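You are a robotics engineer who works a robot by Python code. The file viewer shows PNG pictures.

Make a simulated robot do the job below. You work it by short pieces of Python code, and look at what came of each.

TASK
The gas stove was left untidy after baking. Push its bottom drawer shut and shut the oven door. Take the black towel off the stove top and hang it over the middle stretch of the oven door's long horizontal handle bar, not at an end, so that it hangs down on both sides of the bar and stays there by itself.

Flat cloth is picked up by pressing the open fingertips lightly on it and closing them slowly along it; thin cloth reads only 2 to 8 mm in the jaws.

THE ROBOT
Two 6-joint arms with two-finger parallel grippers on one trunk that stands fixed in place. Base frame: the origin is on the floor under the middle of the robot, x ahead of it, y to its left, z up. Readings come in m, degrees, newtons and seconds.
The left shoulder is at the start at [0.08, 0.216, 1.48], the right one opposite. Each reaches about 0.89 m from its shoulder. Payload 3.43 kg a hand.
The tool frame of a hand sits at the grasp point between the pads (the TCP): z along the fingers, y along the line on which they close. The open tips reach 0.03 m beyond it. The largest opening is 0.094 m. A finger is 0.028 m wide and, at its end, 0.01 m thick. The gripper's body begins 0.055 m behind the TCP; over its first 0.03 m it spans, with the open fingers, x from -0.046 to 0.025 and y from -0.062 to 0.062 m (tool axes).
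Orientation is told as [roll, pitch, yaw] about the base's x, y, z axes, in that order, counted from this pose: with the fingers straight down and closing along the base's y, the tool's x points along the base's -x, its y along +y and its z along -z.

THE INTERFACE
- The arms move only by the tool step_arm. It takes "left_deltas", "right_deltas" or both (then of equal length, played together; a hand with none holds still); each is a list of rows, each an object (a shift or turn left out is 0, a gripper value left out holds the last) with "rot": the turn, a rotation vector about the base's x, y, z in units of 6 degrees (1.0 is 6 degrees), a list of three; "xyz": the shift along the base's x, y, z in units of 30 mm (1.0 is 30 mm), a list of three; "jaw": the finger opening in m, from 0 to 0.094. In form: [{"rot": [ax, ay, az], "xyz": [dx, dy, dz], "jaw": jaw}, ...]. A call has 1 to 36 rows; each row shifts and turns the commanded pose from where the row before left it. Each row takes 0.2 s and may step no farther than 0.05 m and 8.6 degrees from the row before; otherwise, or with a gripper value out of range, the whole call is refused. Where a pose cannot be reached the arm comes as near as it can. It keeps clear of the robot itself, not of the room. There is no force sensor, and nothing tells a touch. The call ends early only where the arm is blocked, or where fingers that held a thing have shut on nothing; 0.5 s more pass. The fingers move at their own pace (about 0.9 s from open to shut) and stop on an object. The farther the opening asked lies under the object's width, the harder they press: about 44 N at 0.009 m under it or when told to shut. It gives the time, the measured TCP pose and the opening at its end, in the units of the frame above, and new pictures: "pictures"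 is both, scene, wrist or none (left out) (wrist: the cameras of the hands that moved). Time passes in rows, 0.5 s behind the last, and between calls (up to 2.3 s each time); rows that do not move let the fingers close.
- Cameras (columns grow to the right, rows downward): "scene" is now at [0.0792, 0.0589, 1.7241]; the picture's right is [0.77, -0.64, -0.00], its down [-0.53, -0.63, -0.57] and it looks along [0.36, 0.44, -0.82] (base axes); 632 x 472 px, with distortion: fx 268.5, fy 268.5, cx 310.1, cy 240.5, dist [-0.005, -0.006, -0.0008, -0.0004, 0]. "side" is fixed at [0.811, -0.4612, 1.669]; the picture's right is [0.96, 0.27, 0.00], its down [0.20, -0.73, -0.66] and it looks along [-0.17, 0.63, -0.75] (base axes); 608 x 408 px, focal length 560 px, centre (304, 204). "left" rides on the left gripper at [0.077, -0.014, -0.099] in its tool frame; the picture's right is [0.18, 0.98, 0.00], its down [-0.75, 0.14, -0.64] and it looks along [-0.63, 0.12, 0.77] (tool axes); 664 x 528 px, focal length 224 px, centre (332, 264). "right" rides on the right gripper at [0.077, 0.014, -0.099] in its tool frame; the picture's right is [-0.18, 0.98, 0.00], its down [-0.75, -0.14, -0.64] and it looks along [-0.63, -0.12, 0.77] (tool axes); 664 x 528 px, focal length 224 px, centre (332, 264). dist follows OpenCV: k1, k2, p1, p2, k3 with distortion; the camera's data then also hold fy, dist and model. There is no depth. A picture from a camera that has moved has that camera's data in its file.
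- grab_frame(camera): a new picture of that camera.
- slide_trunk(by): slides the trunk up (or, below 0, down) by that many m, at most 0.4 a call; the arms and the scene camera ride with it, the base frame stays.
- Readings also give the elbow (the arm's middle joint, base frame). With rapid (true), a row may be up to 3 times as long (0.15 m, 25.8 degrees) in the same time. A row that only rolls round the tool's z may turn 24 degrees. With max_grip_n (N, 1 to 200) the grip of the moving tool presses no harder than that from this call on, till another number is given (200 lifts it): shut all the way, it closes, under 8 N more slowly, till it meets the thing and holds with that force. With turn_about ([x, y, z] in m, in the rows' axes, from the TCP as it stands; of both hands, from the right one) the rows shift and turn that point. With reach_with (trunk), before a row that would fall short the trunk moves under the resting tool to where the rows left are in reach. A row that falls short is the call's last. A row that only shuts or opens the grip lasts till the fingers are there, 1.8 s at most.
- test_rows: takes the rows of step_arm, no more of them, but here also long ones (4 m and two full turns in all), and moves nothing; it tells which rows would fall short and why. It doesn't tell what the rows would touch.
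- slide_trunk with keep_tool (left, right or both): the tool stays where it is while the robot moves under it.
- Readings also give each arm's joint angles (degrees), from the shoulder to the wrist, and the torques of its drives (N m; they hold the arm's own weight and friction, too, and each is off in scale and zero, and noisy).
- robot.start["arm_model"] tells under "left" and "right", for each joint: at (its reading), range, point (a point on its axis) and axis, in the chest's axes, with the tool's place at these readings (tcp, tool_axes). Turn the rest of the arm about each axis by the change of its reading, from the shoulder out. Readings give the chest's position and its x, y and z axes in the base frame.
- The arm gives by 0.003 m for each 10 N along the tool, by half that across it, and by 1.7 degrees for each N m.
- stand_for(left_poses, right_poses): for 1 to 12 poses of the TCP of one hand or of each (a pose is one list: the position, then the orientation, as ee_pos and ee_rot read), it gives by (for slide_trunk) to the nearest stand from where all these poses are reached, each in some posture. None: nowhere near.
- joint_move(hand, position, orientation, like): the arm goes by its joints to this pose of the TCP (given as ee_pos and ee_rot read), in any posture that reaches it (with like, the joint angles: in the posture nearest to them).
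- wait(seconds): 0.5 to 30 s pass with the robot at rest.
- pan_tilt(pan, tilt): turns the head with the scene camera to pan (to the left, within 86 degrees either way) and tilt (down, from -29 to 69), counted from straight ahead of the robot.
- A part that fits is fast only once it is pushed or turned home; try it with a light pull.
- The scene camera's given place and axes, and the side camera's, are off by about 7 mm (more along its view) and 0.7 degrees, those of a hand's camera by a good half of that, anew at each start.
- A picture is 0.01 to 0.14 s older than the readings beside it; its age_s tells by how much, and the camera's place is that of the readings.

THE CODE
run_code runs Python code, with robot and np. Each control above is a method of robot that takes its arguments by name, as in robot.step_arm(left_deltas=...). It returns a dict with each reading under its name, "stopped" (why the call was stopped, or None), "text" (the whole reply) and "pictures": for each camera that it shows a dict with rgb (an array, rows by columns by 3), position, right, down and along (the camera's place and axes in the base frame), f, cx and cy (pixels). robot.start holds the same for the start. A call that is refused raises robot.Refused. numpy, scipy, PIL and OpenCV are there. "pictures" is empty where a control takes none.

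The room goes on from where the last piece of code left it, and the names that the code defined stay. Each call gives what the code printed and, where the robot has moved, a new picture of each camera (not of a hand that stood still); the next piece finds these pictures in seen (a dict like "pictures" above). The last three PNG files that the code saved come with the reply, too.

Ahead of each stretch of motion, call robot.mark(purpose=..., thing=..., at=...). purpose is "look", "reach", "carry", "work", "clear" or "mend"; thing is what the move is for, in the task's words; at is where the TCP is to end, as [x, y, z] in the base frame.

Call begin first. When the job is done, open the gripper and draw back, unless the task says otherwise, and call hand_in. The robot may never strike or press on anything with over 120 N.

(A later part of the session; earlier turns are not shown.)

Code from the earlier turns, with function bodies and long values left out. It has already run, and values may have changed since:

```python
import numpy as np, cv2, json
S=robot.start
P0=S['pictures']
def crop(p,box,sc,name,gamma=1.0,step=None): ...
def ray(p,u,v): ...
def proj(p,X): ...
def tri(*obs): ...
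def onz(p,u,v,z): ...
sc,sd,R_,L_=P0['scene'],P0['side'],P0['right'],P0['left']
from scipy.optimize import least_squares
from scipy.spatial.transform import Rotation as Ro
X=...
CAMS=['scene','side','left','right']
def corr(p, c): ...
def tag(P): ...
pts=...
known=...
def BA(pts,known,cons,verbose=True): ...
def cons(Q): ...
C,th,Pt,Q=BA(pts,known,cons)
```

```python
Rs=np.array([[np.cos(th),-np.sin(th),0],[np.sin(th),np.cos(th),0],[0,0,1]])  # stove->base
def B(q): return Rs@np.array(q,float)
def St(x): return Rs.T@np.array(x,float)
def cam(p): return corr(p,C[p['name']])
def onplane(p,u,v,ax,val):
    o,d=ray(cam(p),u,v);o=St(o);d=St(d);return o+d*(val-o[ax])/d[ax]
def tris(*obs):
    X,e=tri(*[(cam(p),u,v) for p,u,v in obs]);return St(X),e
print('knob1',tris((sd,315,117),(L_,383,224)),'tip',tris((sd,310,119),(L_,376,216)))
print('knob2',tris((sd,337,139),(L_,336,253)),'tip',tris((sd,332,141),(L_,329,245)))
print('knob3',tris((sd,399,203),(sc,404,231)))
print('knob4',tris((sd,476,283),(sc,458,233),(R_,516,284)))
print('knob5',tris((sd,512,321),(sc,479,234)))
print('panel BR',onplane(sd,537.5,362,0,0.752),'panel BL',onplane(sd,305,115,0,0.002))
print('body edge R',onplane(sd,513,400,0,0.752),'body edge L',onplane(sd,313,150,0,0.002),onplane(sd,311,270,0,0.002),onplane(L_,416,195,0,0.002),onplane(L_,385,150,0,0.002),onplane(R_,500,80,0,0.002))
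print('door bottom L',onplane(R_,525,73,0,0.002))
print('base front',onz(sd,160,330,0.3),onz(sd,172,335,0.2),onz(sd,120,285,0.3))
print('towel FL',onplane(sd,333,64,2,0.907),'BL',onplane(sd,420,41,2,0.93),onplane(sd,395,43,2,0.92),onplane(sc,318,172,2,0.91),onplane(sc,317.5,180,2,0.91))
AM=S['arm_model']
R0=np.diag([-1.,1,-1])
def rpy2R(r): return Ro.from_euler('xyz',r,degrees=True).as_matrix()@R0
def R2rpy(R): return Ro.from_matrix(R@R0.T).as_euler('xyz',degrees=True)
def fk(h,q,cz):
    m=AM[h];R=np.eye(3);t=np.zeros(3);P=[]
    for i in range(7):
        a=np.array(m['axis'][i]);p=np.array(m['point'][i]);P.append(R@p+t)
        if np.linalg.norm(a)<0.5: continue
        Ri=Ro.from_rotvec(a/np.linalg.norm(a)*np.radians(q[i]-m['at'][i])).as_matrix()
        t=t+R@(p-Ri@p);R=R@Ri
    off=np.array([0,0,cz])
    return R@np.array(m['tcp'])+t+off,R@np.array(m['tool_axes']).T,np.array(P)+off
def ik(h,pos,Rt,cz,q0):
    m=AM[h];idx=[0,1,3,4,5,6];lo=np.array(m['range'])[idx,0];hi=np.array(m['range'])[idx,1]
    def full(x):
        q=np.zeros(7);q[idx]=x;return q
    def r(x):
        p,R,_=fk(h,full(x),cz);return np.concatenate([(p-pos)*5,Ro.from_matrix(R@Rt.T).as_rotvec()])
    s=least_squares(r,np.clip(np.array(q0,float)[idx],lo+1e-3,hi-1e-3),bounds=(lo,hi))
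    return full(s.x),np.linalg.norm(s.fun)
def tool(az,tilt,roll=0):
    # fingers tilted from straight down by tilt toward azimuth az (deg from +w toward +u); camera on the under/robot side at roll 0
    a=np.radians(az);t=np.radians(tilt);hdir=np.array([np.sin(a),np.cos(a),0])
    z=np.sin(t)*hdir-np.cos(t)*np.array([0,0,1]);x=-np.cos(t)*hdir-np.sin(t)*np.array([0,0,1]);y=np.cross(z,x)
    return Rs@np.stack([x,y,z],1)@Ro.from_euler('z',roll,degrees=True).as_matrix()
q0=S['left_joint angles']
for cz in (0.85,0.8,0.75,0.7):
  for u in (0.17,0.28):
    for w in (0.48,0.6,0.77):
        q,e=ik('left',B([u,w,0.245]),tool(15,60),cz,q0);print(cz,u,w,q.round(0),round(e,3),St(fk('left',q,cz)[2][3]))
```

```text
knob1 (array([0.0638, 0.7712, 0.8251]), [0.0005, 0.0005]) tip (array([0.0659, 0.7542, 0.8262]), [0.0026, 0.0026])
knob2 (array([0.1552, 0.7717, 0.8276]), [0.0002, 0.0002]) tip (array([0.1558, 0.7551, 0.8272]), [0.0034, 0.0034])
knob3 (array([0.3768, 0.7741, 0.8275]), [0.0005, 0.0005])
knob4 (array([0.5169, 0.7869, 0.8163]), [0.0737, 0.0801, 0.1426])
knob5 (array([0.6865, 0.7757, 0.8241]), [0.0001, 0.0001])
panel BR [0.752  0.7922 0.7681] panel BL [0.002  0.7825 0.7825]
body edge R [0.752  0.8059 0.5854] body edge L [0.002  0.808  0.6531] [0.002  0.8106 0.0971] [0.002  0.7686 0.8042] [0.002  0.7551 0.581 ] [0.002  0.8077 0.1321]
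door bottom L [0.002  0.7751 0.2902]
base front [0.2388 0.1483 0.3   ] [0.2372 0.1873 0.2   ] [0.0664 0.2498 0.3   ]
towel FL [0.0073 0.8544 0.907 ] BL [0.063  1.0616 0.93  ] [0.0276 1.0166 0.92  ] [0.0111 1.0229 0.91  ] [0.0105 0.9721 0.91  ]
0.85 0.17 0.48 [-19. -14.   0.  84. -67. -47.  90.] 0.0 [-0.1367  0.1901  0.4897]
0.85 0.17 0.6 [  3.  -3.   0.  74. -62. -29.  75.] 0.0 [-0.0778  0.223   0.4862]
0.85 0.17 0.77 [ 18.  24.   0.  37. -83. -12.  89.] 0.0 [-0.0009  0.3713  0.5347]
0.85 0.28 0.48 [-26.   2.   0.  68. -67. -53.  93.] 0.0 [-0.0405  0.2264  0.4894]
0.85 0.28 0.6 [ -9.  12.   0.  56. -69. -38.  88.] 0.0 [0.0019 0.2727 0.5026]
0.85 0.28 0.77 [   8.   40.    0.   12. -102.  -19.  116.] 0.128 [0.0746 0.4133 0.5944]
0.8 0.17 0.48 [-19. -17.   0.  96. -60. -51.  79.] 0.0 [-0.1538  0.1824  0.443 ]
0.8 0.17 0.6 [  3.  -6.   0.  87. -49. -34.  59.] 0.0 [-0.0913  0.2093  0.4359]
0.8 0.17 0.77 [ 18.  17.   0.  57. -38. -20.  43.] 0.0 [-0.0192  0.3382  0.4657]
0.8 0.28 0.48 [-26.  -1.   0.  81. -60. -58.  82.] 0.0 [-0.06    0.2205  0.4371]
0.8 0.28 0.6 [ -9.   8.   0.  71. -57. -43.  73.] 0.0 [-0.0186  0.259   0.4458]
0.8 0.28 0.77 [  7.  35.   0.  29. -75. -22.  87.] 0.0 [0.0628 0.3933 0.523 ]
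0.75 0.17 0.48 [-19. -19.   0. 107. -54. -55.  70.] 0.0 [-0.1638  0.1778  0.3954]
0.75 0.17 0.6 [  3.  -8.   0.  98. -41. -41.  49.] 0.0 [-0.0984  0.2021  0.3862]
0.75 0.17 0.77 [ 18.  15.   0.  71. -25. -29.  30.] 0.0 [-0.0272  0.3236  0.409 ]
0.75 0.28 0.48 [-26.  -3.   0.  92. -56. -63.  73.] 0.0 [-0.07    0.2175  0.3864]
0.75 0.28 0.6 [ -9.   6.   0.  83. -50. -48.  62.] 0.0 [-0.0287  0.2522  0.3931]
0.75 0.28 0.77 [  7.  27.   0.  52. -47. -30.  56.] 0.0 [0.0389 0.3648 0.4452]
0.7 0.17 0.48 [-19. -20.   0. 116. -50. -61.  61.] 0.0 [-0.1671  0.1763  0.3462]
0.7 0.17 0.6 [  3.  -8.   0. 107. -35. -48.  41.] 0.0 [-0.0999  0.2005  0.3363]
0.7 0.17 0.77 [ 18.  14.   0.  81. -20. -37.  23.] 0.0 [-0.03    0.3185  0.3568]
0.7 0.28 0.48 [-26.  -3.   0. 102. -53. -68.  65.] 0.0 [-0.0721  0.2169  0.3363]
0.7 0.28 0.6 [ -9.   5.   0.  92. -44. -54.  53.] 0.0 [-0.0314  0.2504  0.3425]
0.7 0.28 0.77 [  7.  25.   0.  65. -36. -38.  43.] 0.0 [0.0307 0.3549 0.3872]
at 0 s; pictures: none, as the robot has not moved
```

```python
from scipy.spatial.transform import Slerp
from scipy.interpolate import CubicSpline, PchipInterpolator
last=S
def cur(h='left'): return np.array(last[h+'_ee_pos'],float),rpy2R(last[h+'_ee_rot'])
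def rows_from(poses,p,R,jaws=None):
    rows=[]
    for i,(p2,R2) in enumerate(poses):
        r={'xyz':((p2-p)/0.03).tolist(),'rot':(np.degrees(Ro.from_matrix(R2@R.T).as_rotvec())/6).tolist()}
        if jaws is not None and jaws[i] is not None: r['jaw']=float(jaws[i])
        rows.append(r);p,R=p2,R2
    return rows
def path(wps,h='left',v=0.035,wv=6.5,start=None,ramp=2):
    p,R=start or cur(h)
    ps=[p]+[B(a) for a,_ in wps];Rr=[R]
    for _,b in wps: Rr.append(Rr[-1] if b is None else b)
    s=[0]
    for i in range(1,len(ps)):
        s.append(s[-1]+max(np.linalg.norm(ps[i]-ps[i-1])/v,np.degrees(Ro.from_matrix(Rr[i]@Rr[i-1].T).magnitude())/wv,1e-3))
    f=PchipInterpolator(s,np.array([St(x) for x in ps]));sl=Slerp(s,Ro.from_matrix(Rr))
    n=int(np.ceil(s[-1]+ramp))
    while True:
        wt=np.array([min(1,(i+1)/(ramp+1),(n-i)/(ramp+1)) for i in range(n)]);t=np.clip(np.cumsum(wt)/wt.sum()*s[-1],0,s[-1])
        poses=[(B(f(x)),sl(x).as_matrix()) for x in t]
        pp=np.array([p]+[a for a,_ in poses])
        if np.linalg.norm(np.diff(pp,axis=0),axis=1).max()<min(0.048,v*1.35): break
        n+=1
    return poses,p,R
def show(r):
    global last
    last=r
    p,R=cur();print('stopped',r['stopped'],'t',r['time_s'],'L stove',St(p),'rot',r['left_ee_rot'],'open',r['left_opening'],'\n q',r['left_joint angles'],'tq',r['left_joint torques'],'chest',r['chest position'])
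def go(wps,jaw=None,h='left',test=False,pictures='none',kw={},**k):
    poses,p,R=path(wps,h,**k);n=len(poses)
    jaws=None if jaw is None else [jaw]*n
    rows=rows_from(poses,p,R,jaws)
    if test:
        print(n,robot.test_rows(**{h+'_deltas':rows})['text']);return poses
    r=robot.step_arm(**{h+'_deltas':rows},pictures=pictures,**kw);show(r);tag(r['pictures']);return r
def joints(poses,cz,q,h='left',every=1):
    for i,(p,R) in enumerate(poses):
        q,e=ik(h,p,R,cz,q)
        if i%every==0 or i==len(poses)-1 or e>0.01:
            J=fk(h,q,cz)[2];print(i,St(p).round(3),q.round(0),round(e,3),'elb',St(J[3]).round(2),'wr',St(J[5]).round(2))
    return q
Rd=tool(15,60)
ps=go([([0.16,0.54,0.92],Rd)],jaw=0,test=True);q=joints(ps,1.48,q0,every=2)
for px in [(88,20),(108,130),(106,235),(100,262)]: print(onz(cam(R_),*px,0.5),onz(cam(R_),*px,0.3))
print(robot.stand_for(left_poses=[list(B([0.17,w,0.24]))+list(R2rpy(Rd)) for w in (0.54,0.65,0.76)])['text'])
```

```text
13 every row is in reach
0 [0.066 0.629 1.038] [  27.   16.    0.   99.    0. -113.  -26.] 0.0 elb [-0.04  0.34  1.14] wr [0.06 0.62 1.24]
2 [0.081 0.615 1.019] [  25.    9.    0.  105.    1. -103.  -19.] 0.0 elb [-0.05  0.3   1.13] wr [0.06 0.58 1.22]
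4 [0.098 0.599 0.997] [ 21.   1.   0. 109.  -0. -87. -11.] 0.0 elb [-0.07  0.25  1.12] wr [0.06 0.53 1.19]
6 [0.116 0.582 0.975] [ 16.  -7.   0. 109.  -5. -70.   1.] 0.0 elb [-0.09  0.21  1.12] wr [0.07 0.48 1.15]
8 [0.134 0.565 0.953] [  9. -12.   0. 106. -16. -52.  19.] 0.0 elb [-0.11  0.18  1.12] wr [0.09 0.43 1.1 ]
10 [0.151 0.548 0.931] [ -0. -14.   0.  98. -40. -41.  49.] 0.0 elb [-0.13  0.18  1.12] wr [0.1  0.39 1.05]
12 [0.16 0.54 0.92] [ -5. -14.   0.  93. -56. -40.  69.] 0.0 elb [-0.13  0.18  1.12] wr [0.11 0.37 1.02]
[ 0.2687 -0.4256  0.5   ] [ 0.2164 -0.5672  0.3   ]
[ 0.4353 -0.5381  0.5   ] [ 0.4356 -0.7153  0.3   ]
[ 0.6976 -0.7931  0.5   ] [ 0.7808 -1.0508  0.3   ]
[ 0.7947 -0.9108  0.5   ] [ 0.9086 -1.2058  0.3   ]
by: -0.7
at 0 s; pictures: scene, side
```

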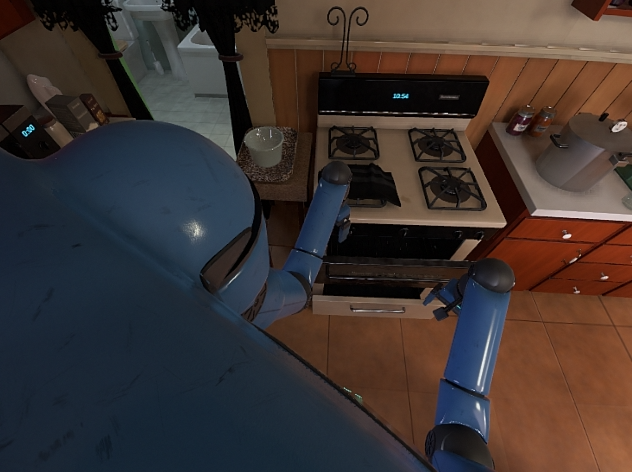

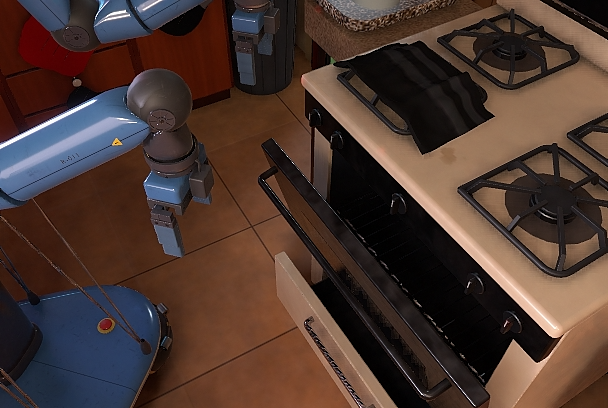

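```python
robot.mark(purpose='look',thing='room beside the robot, before lowering the trunk to the bottom drawer',at=list(cur()[0]))
r=robot.pan_tilt(pan=-35,tilt=62);show(r);tag(r['pictures']);PT=r['pictures']['scene']
crop(PT,(0,0,632,472),1.7,'a.png',0.7,40)
crop(R_,(0,0,200,400),2.5,'b.png',0.7,20)
```

```text
stopped None t 2.0 L stove [0.0629 0.632  1.0413] rot [0.0, 0.0, 0.0] open 0.0939 
 q [27.1, 17.4, 0.0, 97.7, 0.0, -115.2, -27.1] tq [0.44, 15.07, 0.04, 7.06, 0.0, -0.01, 0.17] chest [-0.0003, 0.0015, 1.4802]
at 2 s; pictures: scene, side, a.png, b.png
```

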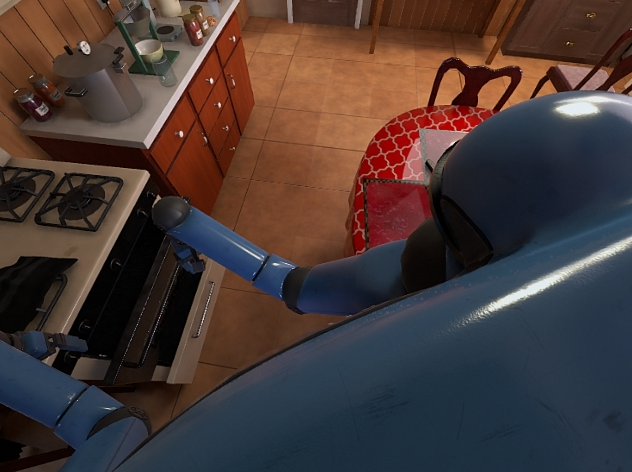

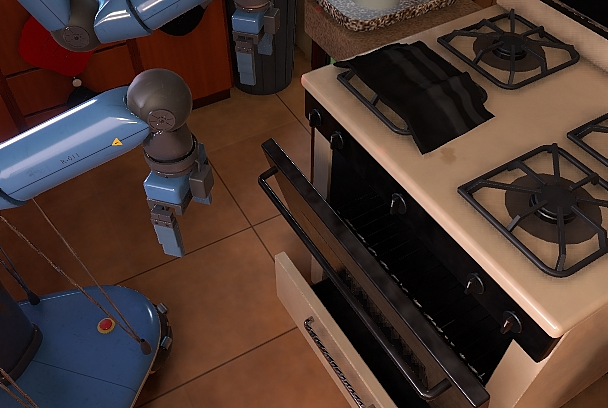

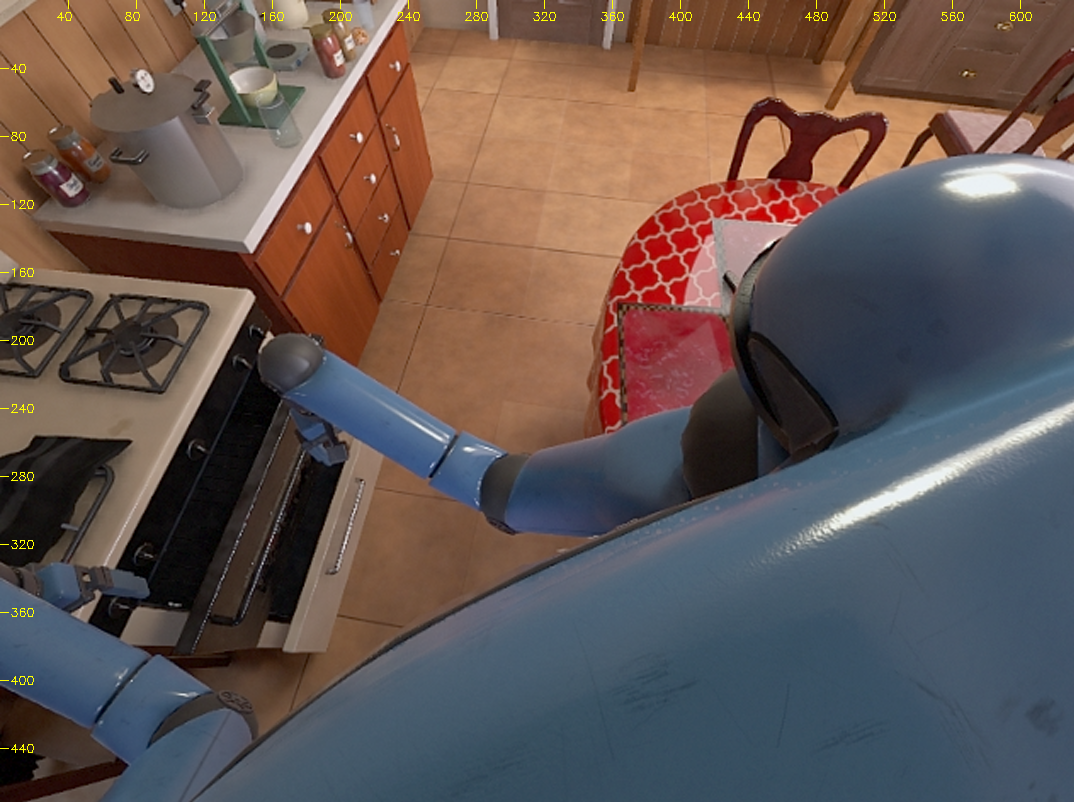

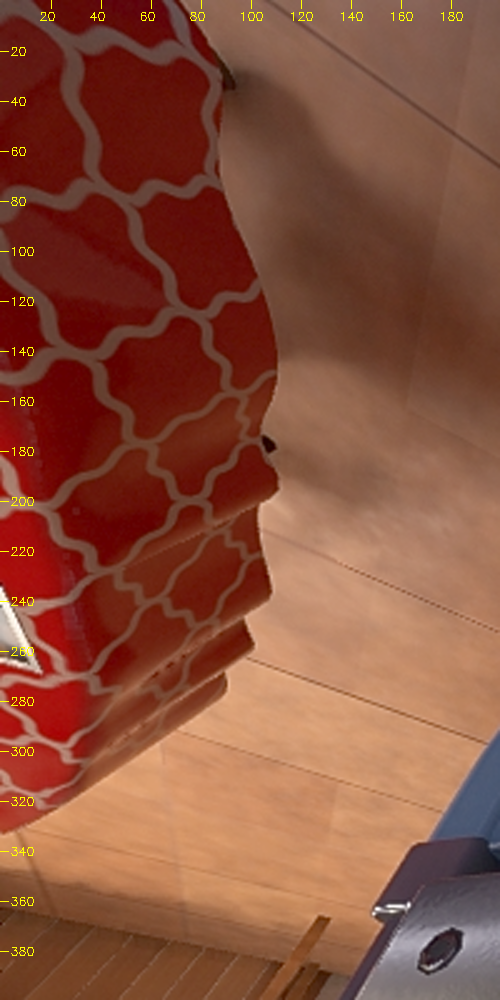

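```python
X,e=tri((cam(PT),363.5,178.5),(cam(R_),16,268));print(X,e)
E=np.array([onz(cam(PT),*px,X[2]) for px in [(354,250),(352,220),(357,180),(367,150),(385,125),(410,110),(450,105),(490,110)]]+[onz(cam(R_),*px,X[2]) for px in [(2,150),(15,200),(30,260)]]);print(E)
s=least_squares(lambda c:np.linalg.norm(E[:,:2]-c[:2],axis=1)-c[2],[0,-1,0.5]);print(s.x,s.fun)
print('shoulder to rim',np.linalg.norm(s.x[:2]-[0.08,-0.216])-s.x[2])
print([onz(cam(R_),*px,0.52) for px in [(77,0),(88,30),(88,70),(108,130)]])
```

```text
[ 0.6222 -0.7247  0.7569] [0.0063, 0.0063]
[[ 0.3605 -0.4523  0.7569]
 [ 0.473  -0.5356  0.7569]
 [ 0.6257 -0.6924  0.7569]
 [ 0.7415 -0.8547  0.7569]
 [ 0.8222 -1.0501  0.7569]
 [ 0.831  -1.2432  0.7569]
 [ 0.7327 -1.4547  0.7569]
 [ 0.5777 -1.6025  0.7569]
 [ 0.4283 -0.4928  0.7569]
 [ 0.4982 -0.5606  0.7569]
 [ 0.6159 -0.6765  0.7569]]
[ 0.1239 -1.1222  0.6853] [ 0.0251 -0.0027 -0.0246 -0.0123  0.0166  0.032   0.0084 -0.0246  0.0139 -0.0104 -0.0214]
shoulder to rim 0.22193336416186205
[array([ 0.2494, -0.4095,  0.52  ]), array([ 0.285 , -0.4228,  0.52  ]), array([ 0.3343, -0.473 ,  0.52  ]), array([ 0.4352, -0.5204,  0.52  ])]
at 2 s; pictures: none, as the robot has not moved
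```

```python
robot.mark(purpose='reach',thing='bottom drawer',at=list(B([0.17,0.635,0.24])))
r=robot.pan_tilt(pan=32,tilt=50);show(r)
r=go([([0.16,0.54,0.92],Rd)],jaw=0.0,wv=6,pictures='both');P1=r['pictures']
r=robot.slide_trunk(by=-0.34);show(r)
if r['stopped'] is None:
    P2=tag({c:robot.grab_frame(camera=c)['pictures'][c] for c in ('scene','left','right')})
    r=robot.slide_trunk(by=-0.34);show(r);print(r['right_ee_pos'],r['right_joint torques'])
    crop(P2['scene'],(150,50,450,300),3.5,'a.png',0.6)
```

```text
stopped None t 3.8 L stove [0.0629 0.632  1.0413] rot [0.0, 0.0, 0.0] open 0.0939 
 q [27.1, 17.4, 0.0, 97.7, 0.0, -115.2, -27.1] tq [0.61, 15.05, -0.18, 6.99, 0.03, -0.04, 0.16] chest [-0.0003, 0.0016, 1.4802]
stopped None t 6.9 L stove [0.1614 0.5405 0.9195] rot [-0.2, -59.8, 32.2] open 0.0 
 q [-5.4, -13.3, 0.0, 92.5, -55.2, -39.6, 69.0] tq [0.82, 5.22, -0.23, 7.77, -0.48, 0.44, 0.17] chest [-0.0003, 0.0014, 1.4802]
stopped None t 11.4 L stove [0.1607 0.5416 0.5795] rot [-0.2, -59.7, 32.2] open 0.0 
 q [-5.3, -13.4, 0.0, 92.7, -54.9, -39.7, 68.6] tq [0.36, 6.51, -0.15, 7.87, -0.65, 0.42, 0.2] chest [-0.001, 0.0, 1.1393]
stopped None t 16.2 L stove [0.1609 0.5418 0.2399] rot [-0.3, -59.7, 32.2] open 0.0 
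 q [-5.3, -13.5, 0.0, 92.7, -54.9, -39.6, 68.7] tq [0.6, 6.12, -0.01, 7.3, -0.66, 0.42, 0.21] chest [-0.0003, -0.0005, 0.7992]
[0.5091, 0.0097, 0.3622] [0.31, 16.88, 1.48, 7.64, 0.15, -0.05, -0.05]
at 16 s; pictures: scene, right, left, side, a.png
```

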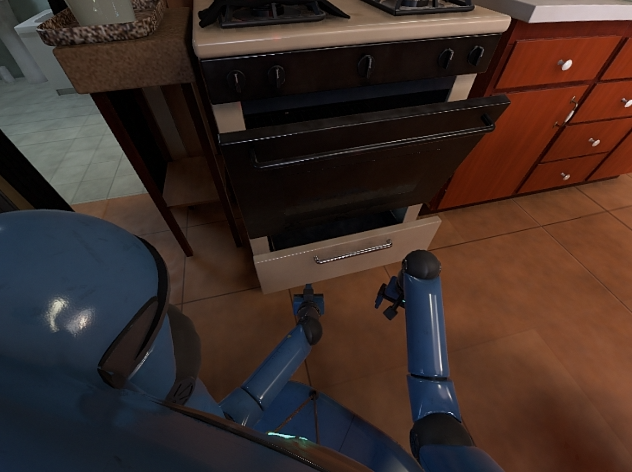

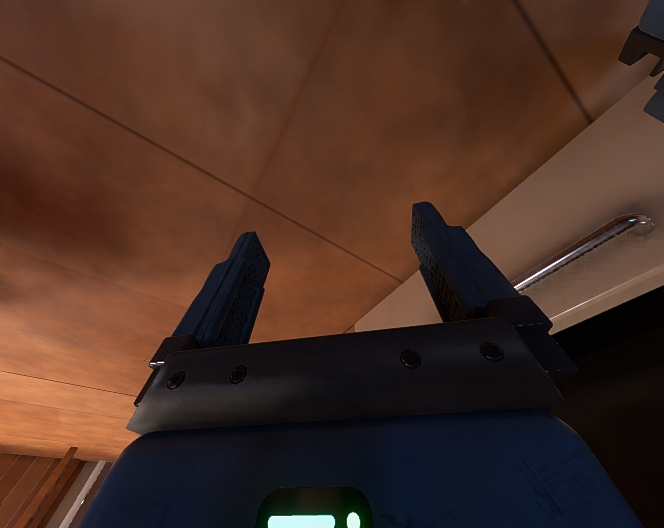

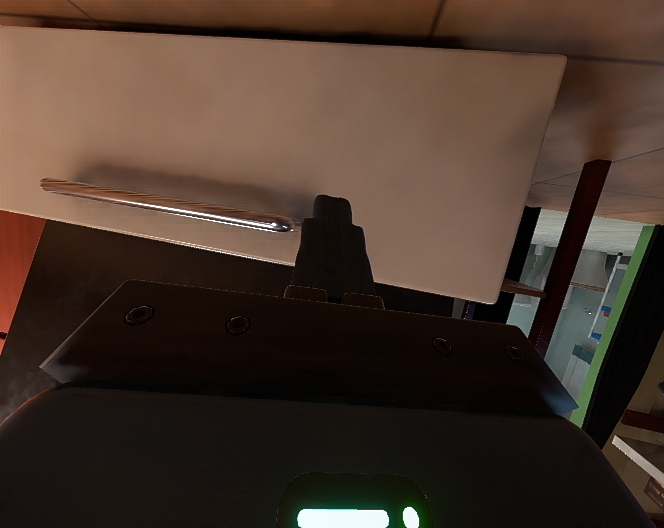

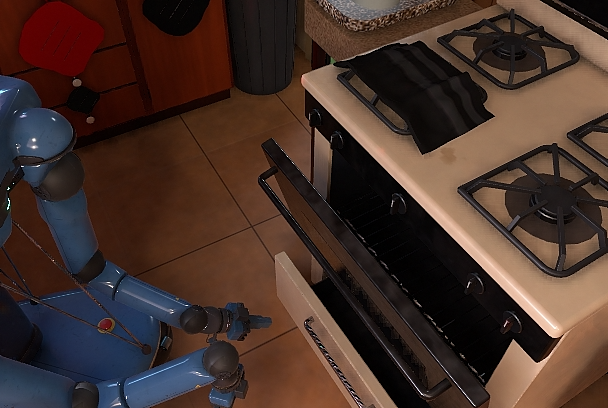

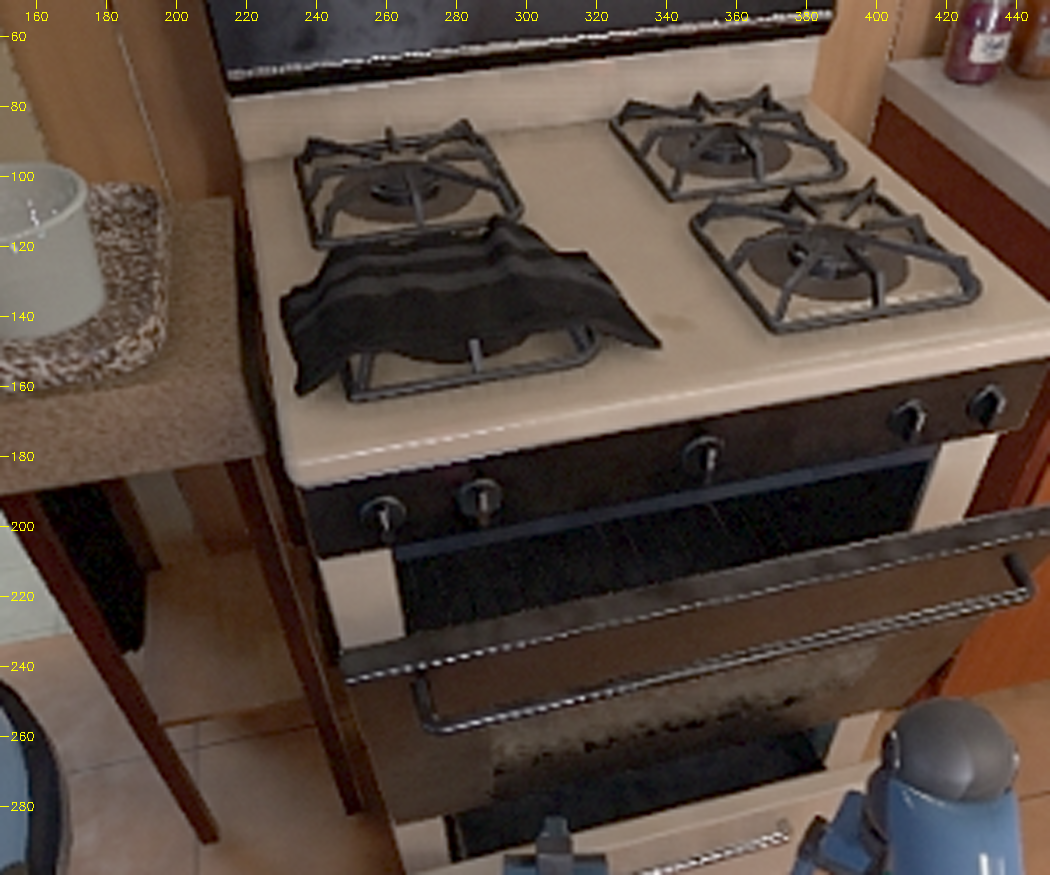

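```python
P3=tag(dict(seen))
for n in ['drTFL','drBFL','drBFR','drHL','drHR','hL','hR','dTFL','dTFR']:
    print(n,[(k,proj(cam(P3[k]),Pt[n])[0].round(1)) for k in ('scene','left','right')])
crop(P3['scene'],(170,0,520,310),3,'a.png',0.55)
crop(P3['left'],(0,0,664,400),1.6,'b.png',0.55,40)
crop(P1['left'],(0,0,664,400),1.6,'c.png',0.55,40)
```

```text
drTFL [('scene', array([254.4, 262.8])), ('left', array([494.5, 301.9])), ('right', array([1410.2,  -95. ]))]
drBFL [('scene', array([263.5, 294.2])), ('left', array([565.9,  55.5])), ('right', array([719.1,  14.2]))]
drBFR [('scene', array([423.5, 254.9])), ('left', array([-62.8,  24.2])), ('right', array([354.1, 323.3]))]
drHL [('scene', array([318.1, 261.7])), ('left', array([283.9, 224.2])), ('right', array([629.9, 218.6]))]
drHR [('scene', array([390.2, 244.8])), ('left', array([ 53.9, 185.7])), ('right', array([424.8, 341.6]))]
hL [('scene', array([256.4, 163.8])), ('left', array([354.2, 667.9])), ('right', array([-64.9, 119. ]))]
hR [('scene', array([493.4, 126.2])), ('left', array([-49.5, 492.4])), ('right', array([ 435.1, 1283.3]))]
dTFL [('scene', array([219.9, 144.2])), ('left', array([402.7, 649.6])), ('right', array([-50.4, 149.2]))]
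dTFR [('scene', array([510.9, 102.4])), ('left', array([-33. , 470.2])), ('right', array([ 415.5, 1247. ]))]
at 16 s; pictures: a.png, b.png, c.png
```

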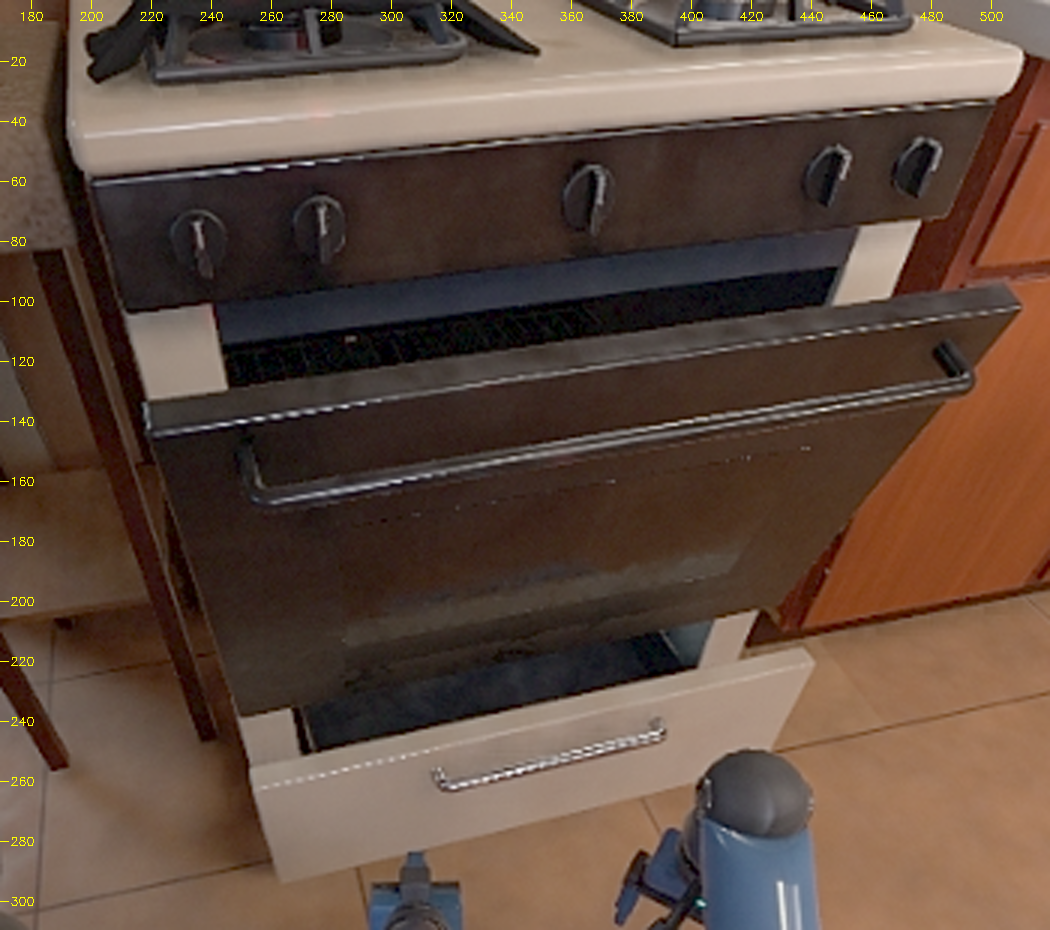

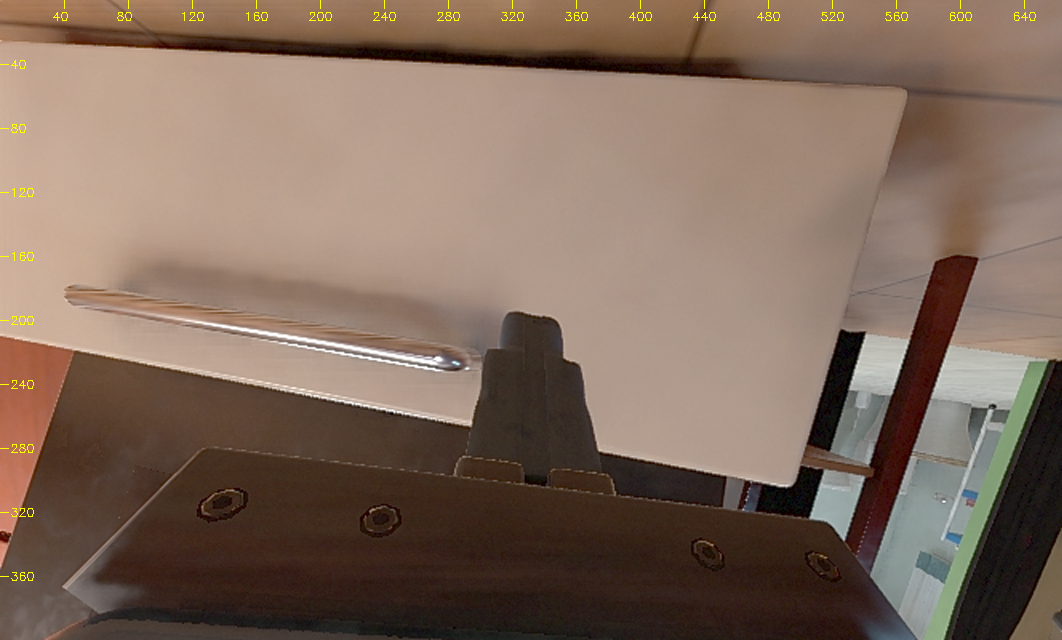

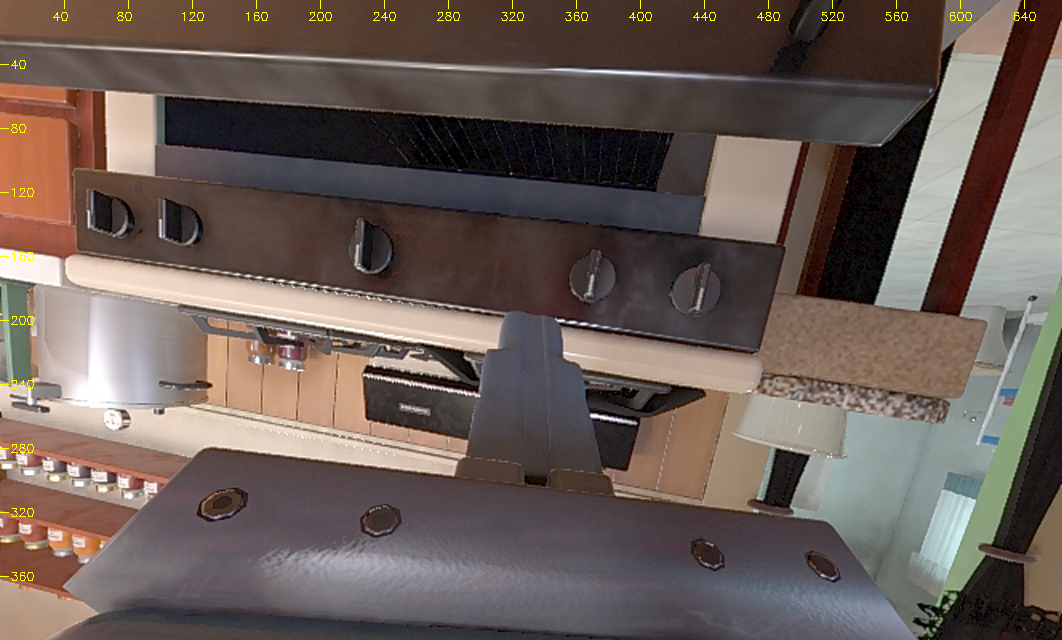

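```python
s3,l3,l1,s2,r3=P3['scene'],P3['left'],P1['left'],P2['scene'],P3['right']
pts['drTFL']+=[(s3,254,262),(l3,495.5,304)]
pts['drBFL']+=[(s3,263,293.5),(l3,567,55)]
pts['dTFL']+=[(s3,219,144),(l1,586,51),(s2,248,244.5)]
pts['dTBL']+=[(s3,217.5,134),(l1,551,91),(s2,246.5,235.7)]
pts['dTFR']+=[(s3,510,102)];pts['dTBR']+=[(s3,503.5,93.5)]
pts['hL']+=[(s3,256,164),(s2,272,256.5)];pts['hR']+=[(s3,492,126.5),(s2,442.5,219.5)]
pts['pBL']=[(s3,212,103.5),(l1,490,153),(sd,305,115),(s2,241,209.5)]
pts['pBR']=[(s3,485.3,71.5),(l1,46,105),(sd,537.5,362),(s2,442,173)]
pts['pTL']=[(s3,200,60),(l1,473.5,219.5)]
pts['k3']=[(s3,365.5,65),(l1,231.5,156),(sd,399,203),(sc,404,231),(s2,350.7,180)]
pts['k1']=[(s3,235.5,80),(l1,434,180),(sd,315,117),(L_,383,224),(s2,258.7,197)]
pts['k2']=[(s3,276,75.5),(l1,370,172.5),(sd,337,139),(L_,336,253),(s2,286.5,192)]
pts['twFR']+=[(s2,338.7,149),(s3,350,17)];pts['twBR']+=[(s2,317.3,121.7)]
pts['twFL']=[(s2,234.7,162.7),(sd,332.5,64),(s3,200,26),(l1,440,245)]
pts.pop('ovTL');pts.pop('ovTR')
def cons(Q):
    r=[Q['f1'][2],Q['f2'][2],Q['f3'][2]]
    for a,b in [('drBFL','drBFR'),('drHL','drHR'),('hL','hR'),('dTFL','dTFR'),('dTBL','dTBR'),('pBL','pBR'),('k1','k3'),('k2','k3')]:
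        r+=list((Q[a]-Q[b])[1:])
    r+=list((Q['drTFL']-Q['drBFL'])[:2])+list((Q['drTFL']-Q['drTBL'])[[0,2]])
    r+=[(Q['dTFL']-Q['dTBL'])[0],(Q['dTFR']-Q['dTBR'])[0]]
    return r
C,th2,Pt,Q=BA(pts,known,cons)
for n in Pt: print(n,St(Pt[n]))
```

```text
theta -43.437347025563035
scene [-0.27    0.2614  0.8947] [ 0.0044 -0.0016 -0.0002]
side [0.2126 0.1098 0.0417] [ 0.0048 -0.0008  0.0068]
left [-0.0092  0.1699  0.2013] [0.0013 0.0062 0.014 ]
right [ 0.0328 -0.114   0.1911] [-0.0041 -0.0016  0.0088]
drTFL [0.4632 0.4945 0.28  ] [-0.0037  0.6775  0.28  ] [[0.0, 0.9], [-0.5, -0.7], [0.2, 0.2], [0.2, -0.6], [-0.2, 0.7], [-0.4, -0.3]]
drTBL [0.4845 0.517  0.2793] [-0.0037  0.7086  0.2793] [[0.3, 0.3], [-0.2, -0.3], [0.5, 0.1], [-0.6, 0.1]]
drBFL [0.4632 0.4943 0.0513] [-0.0036  0.6774  0.0513] [[-0.3, 0.2], [-0.2, 0.2], [0.7, 0.2], [0.2, 0.1], [0.0, 0.8], [-0.1, 0.0]]
drBFR [ 1.0061 -0.0193  0.0515] [0.7438 0.6778 0.0515] [[-0.4, 0.3], [-0.3, 0.2]]
drHL [0.61   0.3196 0.2347] [0.2232 0.6515 0.2347] [[0.1, -0.4], [-0.0, 0.1], [0.2, 0.0]]
drHR [0.8236 0.118  0.2349] [0.5169 0.652  0.2349] [[0.1, 0.1], [-0.1, -0.2]]
hL [0.4732 0.4063 0.7081] [0.0642 0.6203 0.7081] [[0.1, -1.7], [0.1, -1.1], [-1.4, -0.7], [0.2, 0.1], [-0.5, 0.1], [1.0, -0.4]]
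hR [ 0.9182 -0.0153  0.707 ] [0.6773 0.6202 0.707 ] [[-0.1, -0.2], [-0.2, -0.1], [-0.1, -0.0], [0.7, -0.9]]
dTFR [ 0.9946 -0.0322  0.7437] [0.7443 0.6605 0.7437] [[-0.0, 0.2], [-0.1, 0.2], [-0.2, 0.4]]
dTBR [ 1.0139 -0.0124  0.7531] [0.7448 0.6881 0.7531] [[0.4, -0.8], [0.6, 0.0], [0.9, 0.8]]
dTFL [0.4517 0.4813 0.7425] [-0.0029  0.6601  0.7425] [[-0.1, 0.2], [-0.1, -0.1], [0.1, 1.0], [-0.0, 0.4], [0.1, -0.1]]
dTBL [0.4726 0.5027 0.7538] [-0.0025  0.69    0.7538] [[-0.3, -0.3], [-0.1, -0.4], [-0.4, -0.8], [-0.2, -0.7], [-0.1, -0.7]]
topFR [1.0783 0.051  0.9001] [0.7479 0.7784 0.9001] [[0.0, 0.4], [0.1, -0.1]]
twFR [0.8282 0.3713 0.9076] [0.3461 0.839  0.9076] [[0.1, 0.0], [-0.0, 0.1], [0.2, 0.3], [0.2, 0.2], [-0.1, 0.3]]
twBR [0.958  0.5308 0.9047] [0.3307 1.0441 0.9047] [[0.2, 0.1], [-0.1, -0.5], [-0.4, 0.0], [-0.6, -0.2]]
bFR [1.0712 0.3048 0.9257] [0.5682 0.9579 0.9257] [[0.0, 0.9], [0.2, -0.2]]
bBL [0.9776 0.7866 0.9251] [0.169  1.2433 0.9251] [[-0.0, -0.7], [-0.1, 0.2]]
f1 [0.2678 0.7923 0.0001] [-0.3503  0.7595  0.0001] [[0.1, 0.2], [0.1, -0.0]]
f2 [ 0.5919 -0.1859 -0.    ] [ 0.5576  0.272  -0.    ] [[0.3, -0.2], [-0.0, -0.2]]
f3 [ 1.5664 -0.5134 -0.    ] [ 1.4904  0.7042 -0.    ] [[-0.0, 0.0], [-0.0, 0.1]]
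pBL [0.5377 0.5731 0.7775] [-0.0036  0.7859  0.7775] [[-0.2, 0.0], [0.2, 0.1], [0.3, 0.7], [0.3, -0.2]]
pBR [1.0834 0.0565 0.7771] [0.7479 0.7859 0.7771] [[-0.1, -0.2], [-0.0, 0.1], [-0.3, 0.6], [-0.5, -1.4]]
pTL [0.5356 0.5691 0.8679] [-0.0024  0.7815  0.8679] [[0.1, -0.4], [0.1, -0.2]]
k3 [0.803  0.3076 0.8258] [0.3716 0.7755 0.8258] [[0.2, 0.4], [-0.2, -0.2], [-0.1, -0.1], [-0.4, 0.3], [-0.2, -0.2]]
k1 [0.5764 0.5209 0.8244] [0.0604 0.7745 0.8244] [[-0.0, 0.3], [2.3, 0.5], [0.6, -0.0], [-0.7, 1.0], [0.2, 0.2]]
k2 [0.643  0.4588 0.8251] [0.1514 0.7752 0.8251] [[-0.2, -0.1], [0.8, 0.4], [0.7, 0.4], [-0.6, -0.1], [0.3, -0.3]]
twFL [0.593  0.6098 0.9109] [0.0113 0.8505 0.9109] [[0.4, 0.2], [0.5, 0.5], [0.1, -0.5], [0.8, 0.1]]
[[0.1, 0.5], [-0.3, 0.5], [-1.0, 0.1], [-1.6, -0.1], [-0.8, -1.2], [0.4, -1.8]]
drTFL [0.0015 0.6775 0.28  ]
drTBL [0.0017 0.7086 0.2793]
drBFL [0.0016 0.6774 0.0513]
drBFR [0.749  0.6721 0.0515]
drHL [0.2282 0.6498 0.2347]
drHR [0.5219 0.648  0.2349]
hL [0.069  0.6198 0.7081]
hR [0.682 0.615 0.707]
dTFR [0.7493 0.6548 0.7437]
dTBR [0.75   0.6824 0.7531]
dTFL [0.0021 0.6601 0.7425]
dTBL [0.0028 0.69   0.7538]
topFR [0.7538 0.7727 0.9001]
twFR [0.3525 0.8364 0.9076]
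twBR [0.3386 1.0415 0.9047]
bFR [0.5755 0.9535 0.9257]
bBL [0.1784 1.242  0.9251]
f1 [-0.3445  0.7621  0.0001]
f2 [ 0.5596  0.2677 -0.    ]
f3 [ 1.4958  0.6929 -0.    ]
pBL [0.0023 0.7859 0.7775]
pBR [0.7538 0.7802 0.7771]
pTL [0.0036 0.7815 0.8679]
k3 [0.3775 0.7727 0.8258]
k1 [0.0663 0.774  0.8244]
k2 [0.1573 0.774  0.8251]
twFL [0.0178 0.8504 0.9109]
at 16 s; pictures: none, as the robot has not moved
```

```python
th=th2;Rs=np.array([[np.cos(th),-np.sin(th),0],[np.sin(th),np.cos(th),0],[0,0,1]])
print('body',onplane(sd,513,400,0,0.745),onplane(sd,311,270,0,-0.003),onplane(R_,500,80,0,-0.003),onplane(s3,470,90,0,0.745),onplane(s3,418,212,0,0.745))
def seg(p,R,q,n_steps):
    q=B(q);wt=np.array(n_steps,float);t=np.cumsum(wt)/wt.sum();return [(p+(q-p)*x,R) for x in t]
def run(poses,jaws=None,h='left',pictures='none',test=False,**kw):
    p,R=cur(h);rows=rows_from(poses,p,R,jaws)
    if test: print(len(rows),robot.test_rows(**{h+'_deltas':rows})['text']);return
    r=robot.step_arm(**{h+'_deltas':rows},pictures=pictures,**kw);show(r);tag(r['pictures']);return r
p,R=cur()
poses=seg(p,Rd,[0.165,0.635,0.235],[1,2,2,1.6,1.2])
poses+=seg(poses[-1][0],Rd,[0.165,0.746,0.235],[14,14,16,16,16,14,10,6,3,2])
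robot.mark(purpose='work',thing='bottom drawer',at=list(poses[-1][0]))
r=run(poses)
```

```text
body [0.745  0.8071 0.5848] [-0.003   0.81    0.1002] [-0.003   0.8056  0.1391] [0.745  0.8093 0.7187] [0.745  0.8143 0.2003]
stopped None t 19.5 L stove [0.1653 0.7424 0.2354] rot [-0.3, -60.2, 32.1] open 0.0 
 q [16.3, 13.1, 0.0, 61.8, -41.9, -20.7, 48.1] tq [1.44, 17.48, -0.14, 8.18, -0.43, 0.98, 0.19] chest [-0.0005, -0.0006, 0.7992]
at 19 s; pictures: scene, left, side
```

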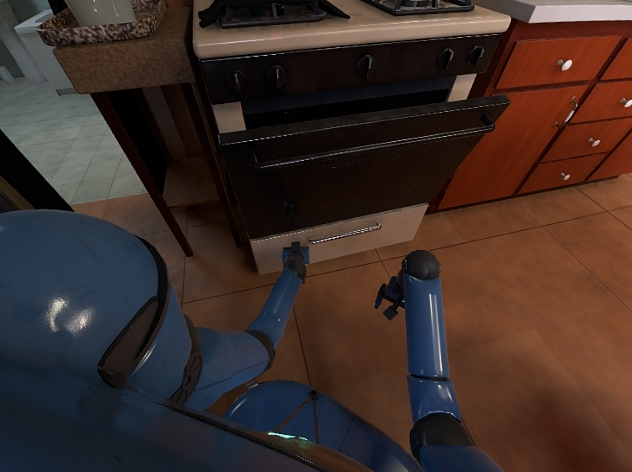

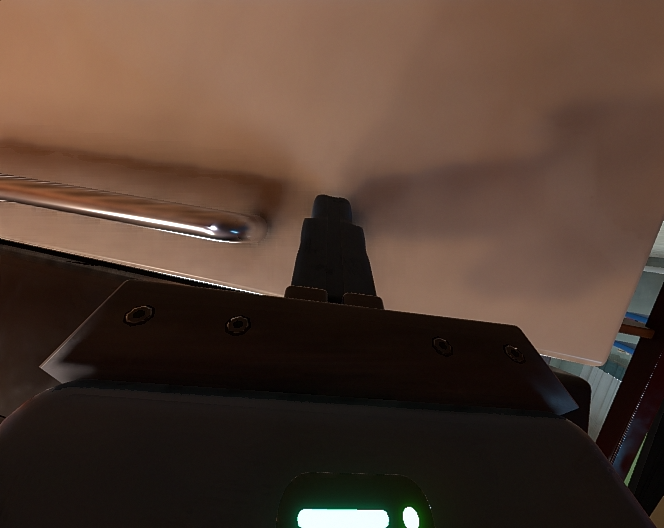

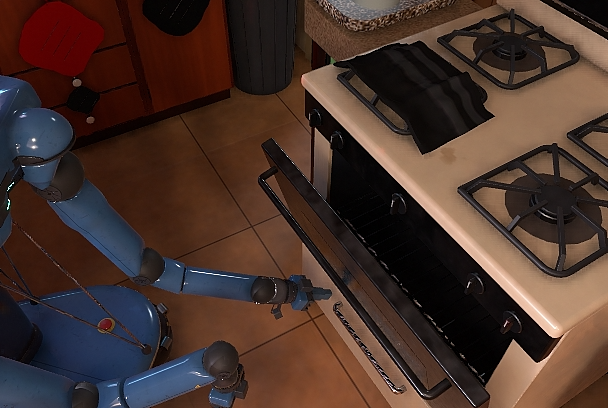

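```python
P4=tag(dict(seen))
crop(P4['scene'],(235,185,445,290),5,'a.png',0.55,10)
crop(P4['left'],(464,200,664,450),4,'b.png',0.5,20)
print(onplane(P4['scene'],260,275,2,0.0513),onplane(P4['scene'],413,240,2,0.0513),onplane(P4['side'],335,307,2,0.2347),onplane(P4['left'],604,366,0,-0.0037))
```

```text
[-0.0013  0.7753  0.0513] [0.7444 0.7726 0.0513] [0.2222 0.7514 0.2347] [-0.0037  0.7778  0.281 ]
at 19 s; pictures: a.png, b.png
```

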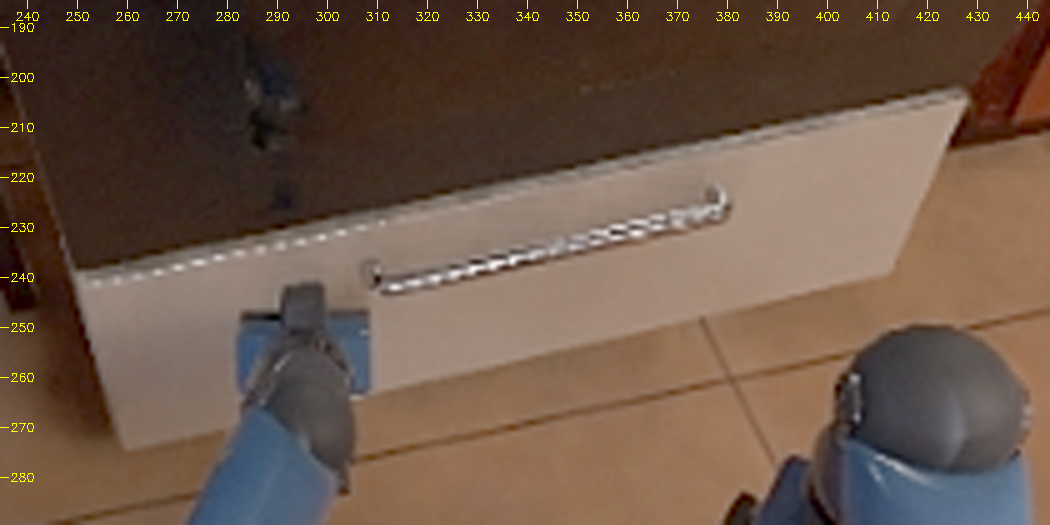

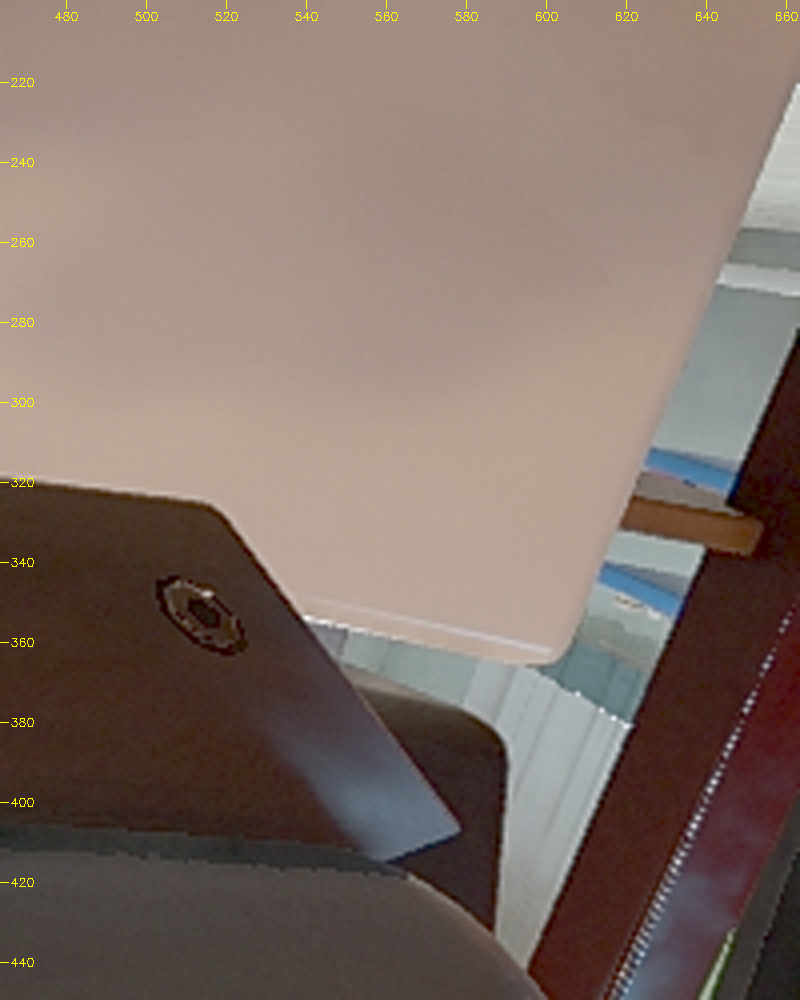

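```python
robot.mark(purpose='work',thing='bottom drawer',at=list(B([0.165,0.75,0.235])))
d=B([0,1,0])
r=robot.step_arm(left_deltas=[{'xyz':list(d*0.004/0.03)}]*2);show(r)
```

```text
stopped None t 20.3 L stove [0.164  0.7435 0.2347] rot [-0.1, -60.3, 32.1] open 0.0 
 q [16.4, 13.5, 0.0, 61.1, -42.5, -20.3, 48.6] tq [5.52, 23.04, -0.09, 9.51, -0.81, 0.64, 0.2] chest [-0.0007, -0.0008, 0.7997]
at 20 s; pictures: scene, side
```

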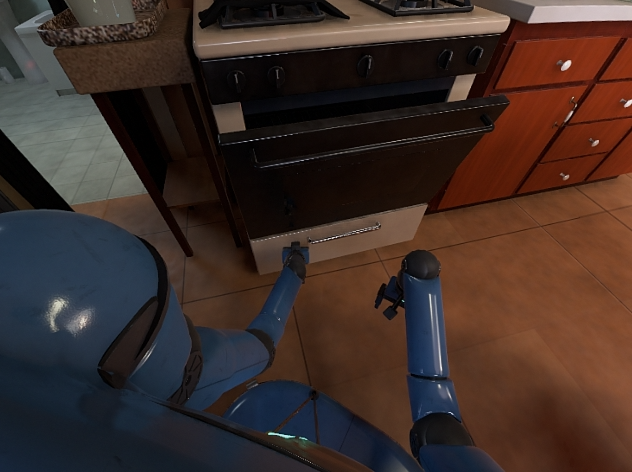

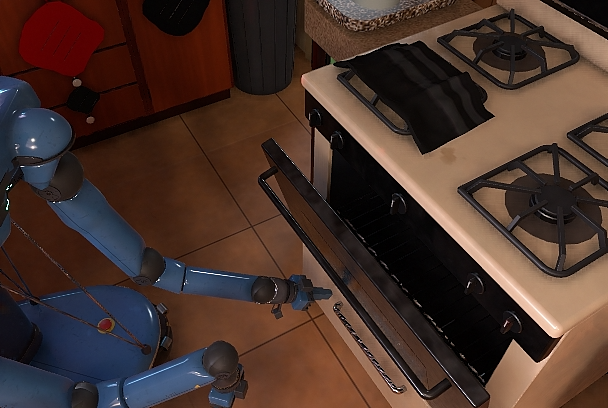

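```python
Rdo=tool(15,70)
qn=last['left_joint angles']
for cz in (1.13,1.16):
    print(cz);joints([(B([0.165,w,0.60]),Rdo) for w in (0.63,0.68,0.72,0.75)],cz,qn)
for cz in (1.13,1.2):
  for az,t in [(0,20),(0,25),(20,22),(45,30),(60,35)]:
    Rt=tool(az,t,-az)
    q,e=ik('left',B([0.035,0.94,0.935]),Rt,cz,[35,70,0,30,0,-80,0]);print(cz,az,t,q.round(0),round(e,3),St(Rt[:,1]))
```

```text
1.13
0 [0.165 0.63  0.6  ] [  5.  -5.   0.  84. -67. -27.  74.] 0.0 elb [-0.09  0.22  0.77] wr [0.12 0.44 0.67]
1 [0.165 0.68  0.6  ] [ 11.   1.   0.  77. -64. -22.  70.] 0.0 elb [-0.06  0.25  0.77] wr [0.12 0.49 0.67]
2 [0.165 0.72  0.6  ] [ 14.   7.   0.  71. -64. -18.  68.] 0.0 elb [-0.05  0.28  0.77] wr [0.12 0.53 0.67]
3 [0.165 0.75  0.6  ] [ 16.  12.   0.  65. -65. -16.  70.] 0.0 elb [-0.04  0.31  0.78] wr [0.12 0.56 0.67]
1.16
0 [0.165 0.63  0.6  ] [  5.  -3.   0.  77. -78. -25.  87.] 0.0 elb [-0.08  0.22  0.8 ] wr [0.12 0.44 0.67]
1 [0.165 0.68  0.6  ] [ 11.   3.   0.  69. -79. -20.  86.] 0.0 elb [-0.06  0.26  0.8 ] wr [0.12 0.49 0.67]
2 [0.165 0.72  0.6  ] [ 14.   9.   0.  62. -83. -17.  89.] 0.0 elb [-0.04  0.29  0.81] wr [0.12 0.53 0.67]
3 [0.165 0.75  0.6  ] [ 16.  14.   0.  55. -91. -14.  96.] 0.0 elb [-0.03  0.32  0.82] wr [0.12 0.56 0.67]
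1.13 0 20 [ 36.  73.   0.  35.  -4. -89.  10.] 0.0 [-1. -0.  0.]
1.13 0 25 [ 36.  67.   0.  46.  -5. -89.  10.] 0.0 [-1. -0.  0.]
1.13 20 22 [ 38.  71.   0.  40.   4. -89.   9.] 0.0 [-0.9915  0.0234 -0.1281]
1.13 45 30 [ 42.  68.   0.  44.  19. -88.   8.] 0.0 [-0.933   0.067  -0.3536]
1.13 60 35 [ 45.  71.   0.  35.  29. -86.   5.] 0.0 [-0.8644  0.0783 -0.4967]
1.2 0 20 [ 36.  69.   0.  32.  -4. -81.  11.] 0.0 [-1. -0.  0.]
1.2 0 25 [ 36.  63.   0.  44.  -5. -82.  11.] 0.0 [-1. -0.  0.]
1.2 20 22 [ 38.  66.   0.  37.   4. -82.   9.] 0.0 [-0.9915  0.0234 -0.1281]
1.2 45 30 [ 42.  64.   0.  40.  19. -81.   5.] 0.0 [-0.933   0.067  -0.3536]
1.2 60 35 [ 45.  68.   0.  28.  30. -78.   1.] 0.0 [-0.8644  0.0783 -0.4967]
at 20 s; pictures: none, as the robot has not moved
```

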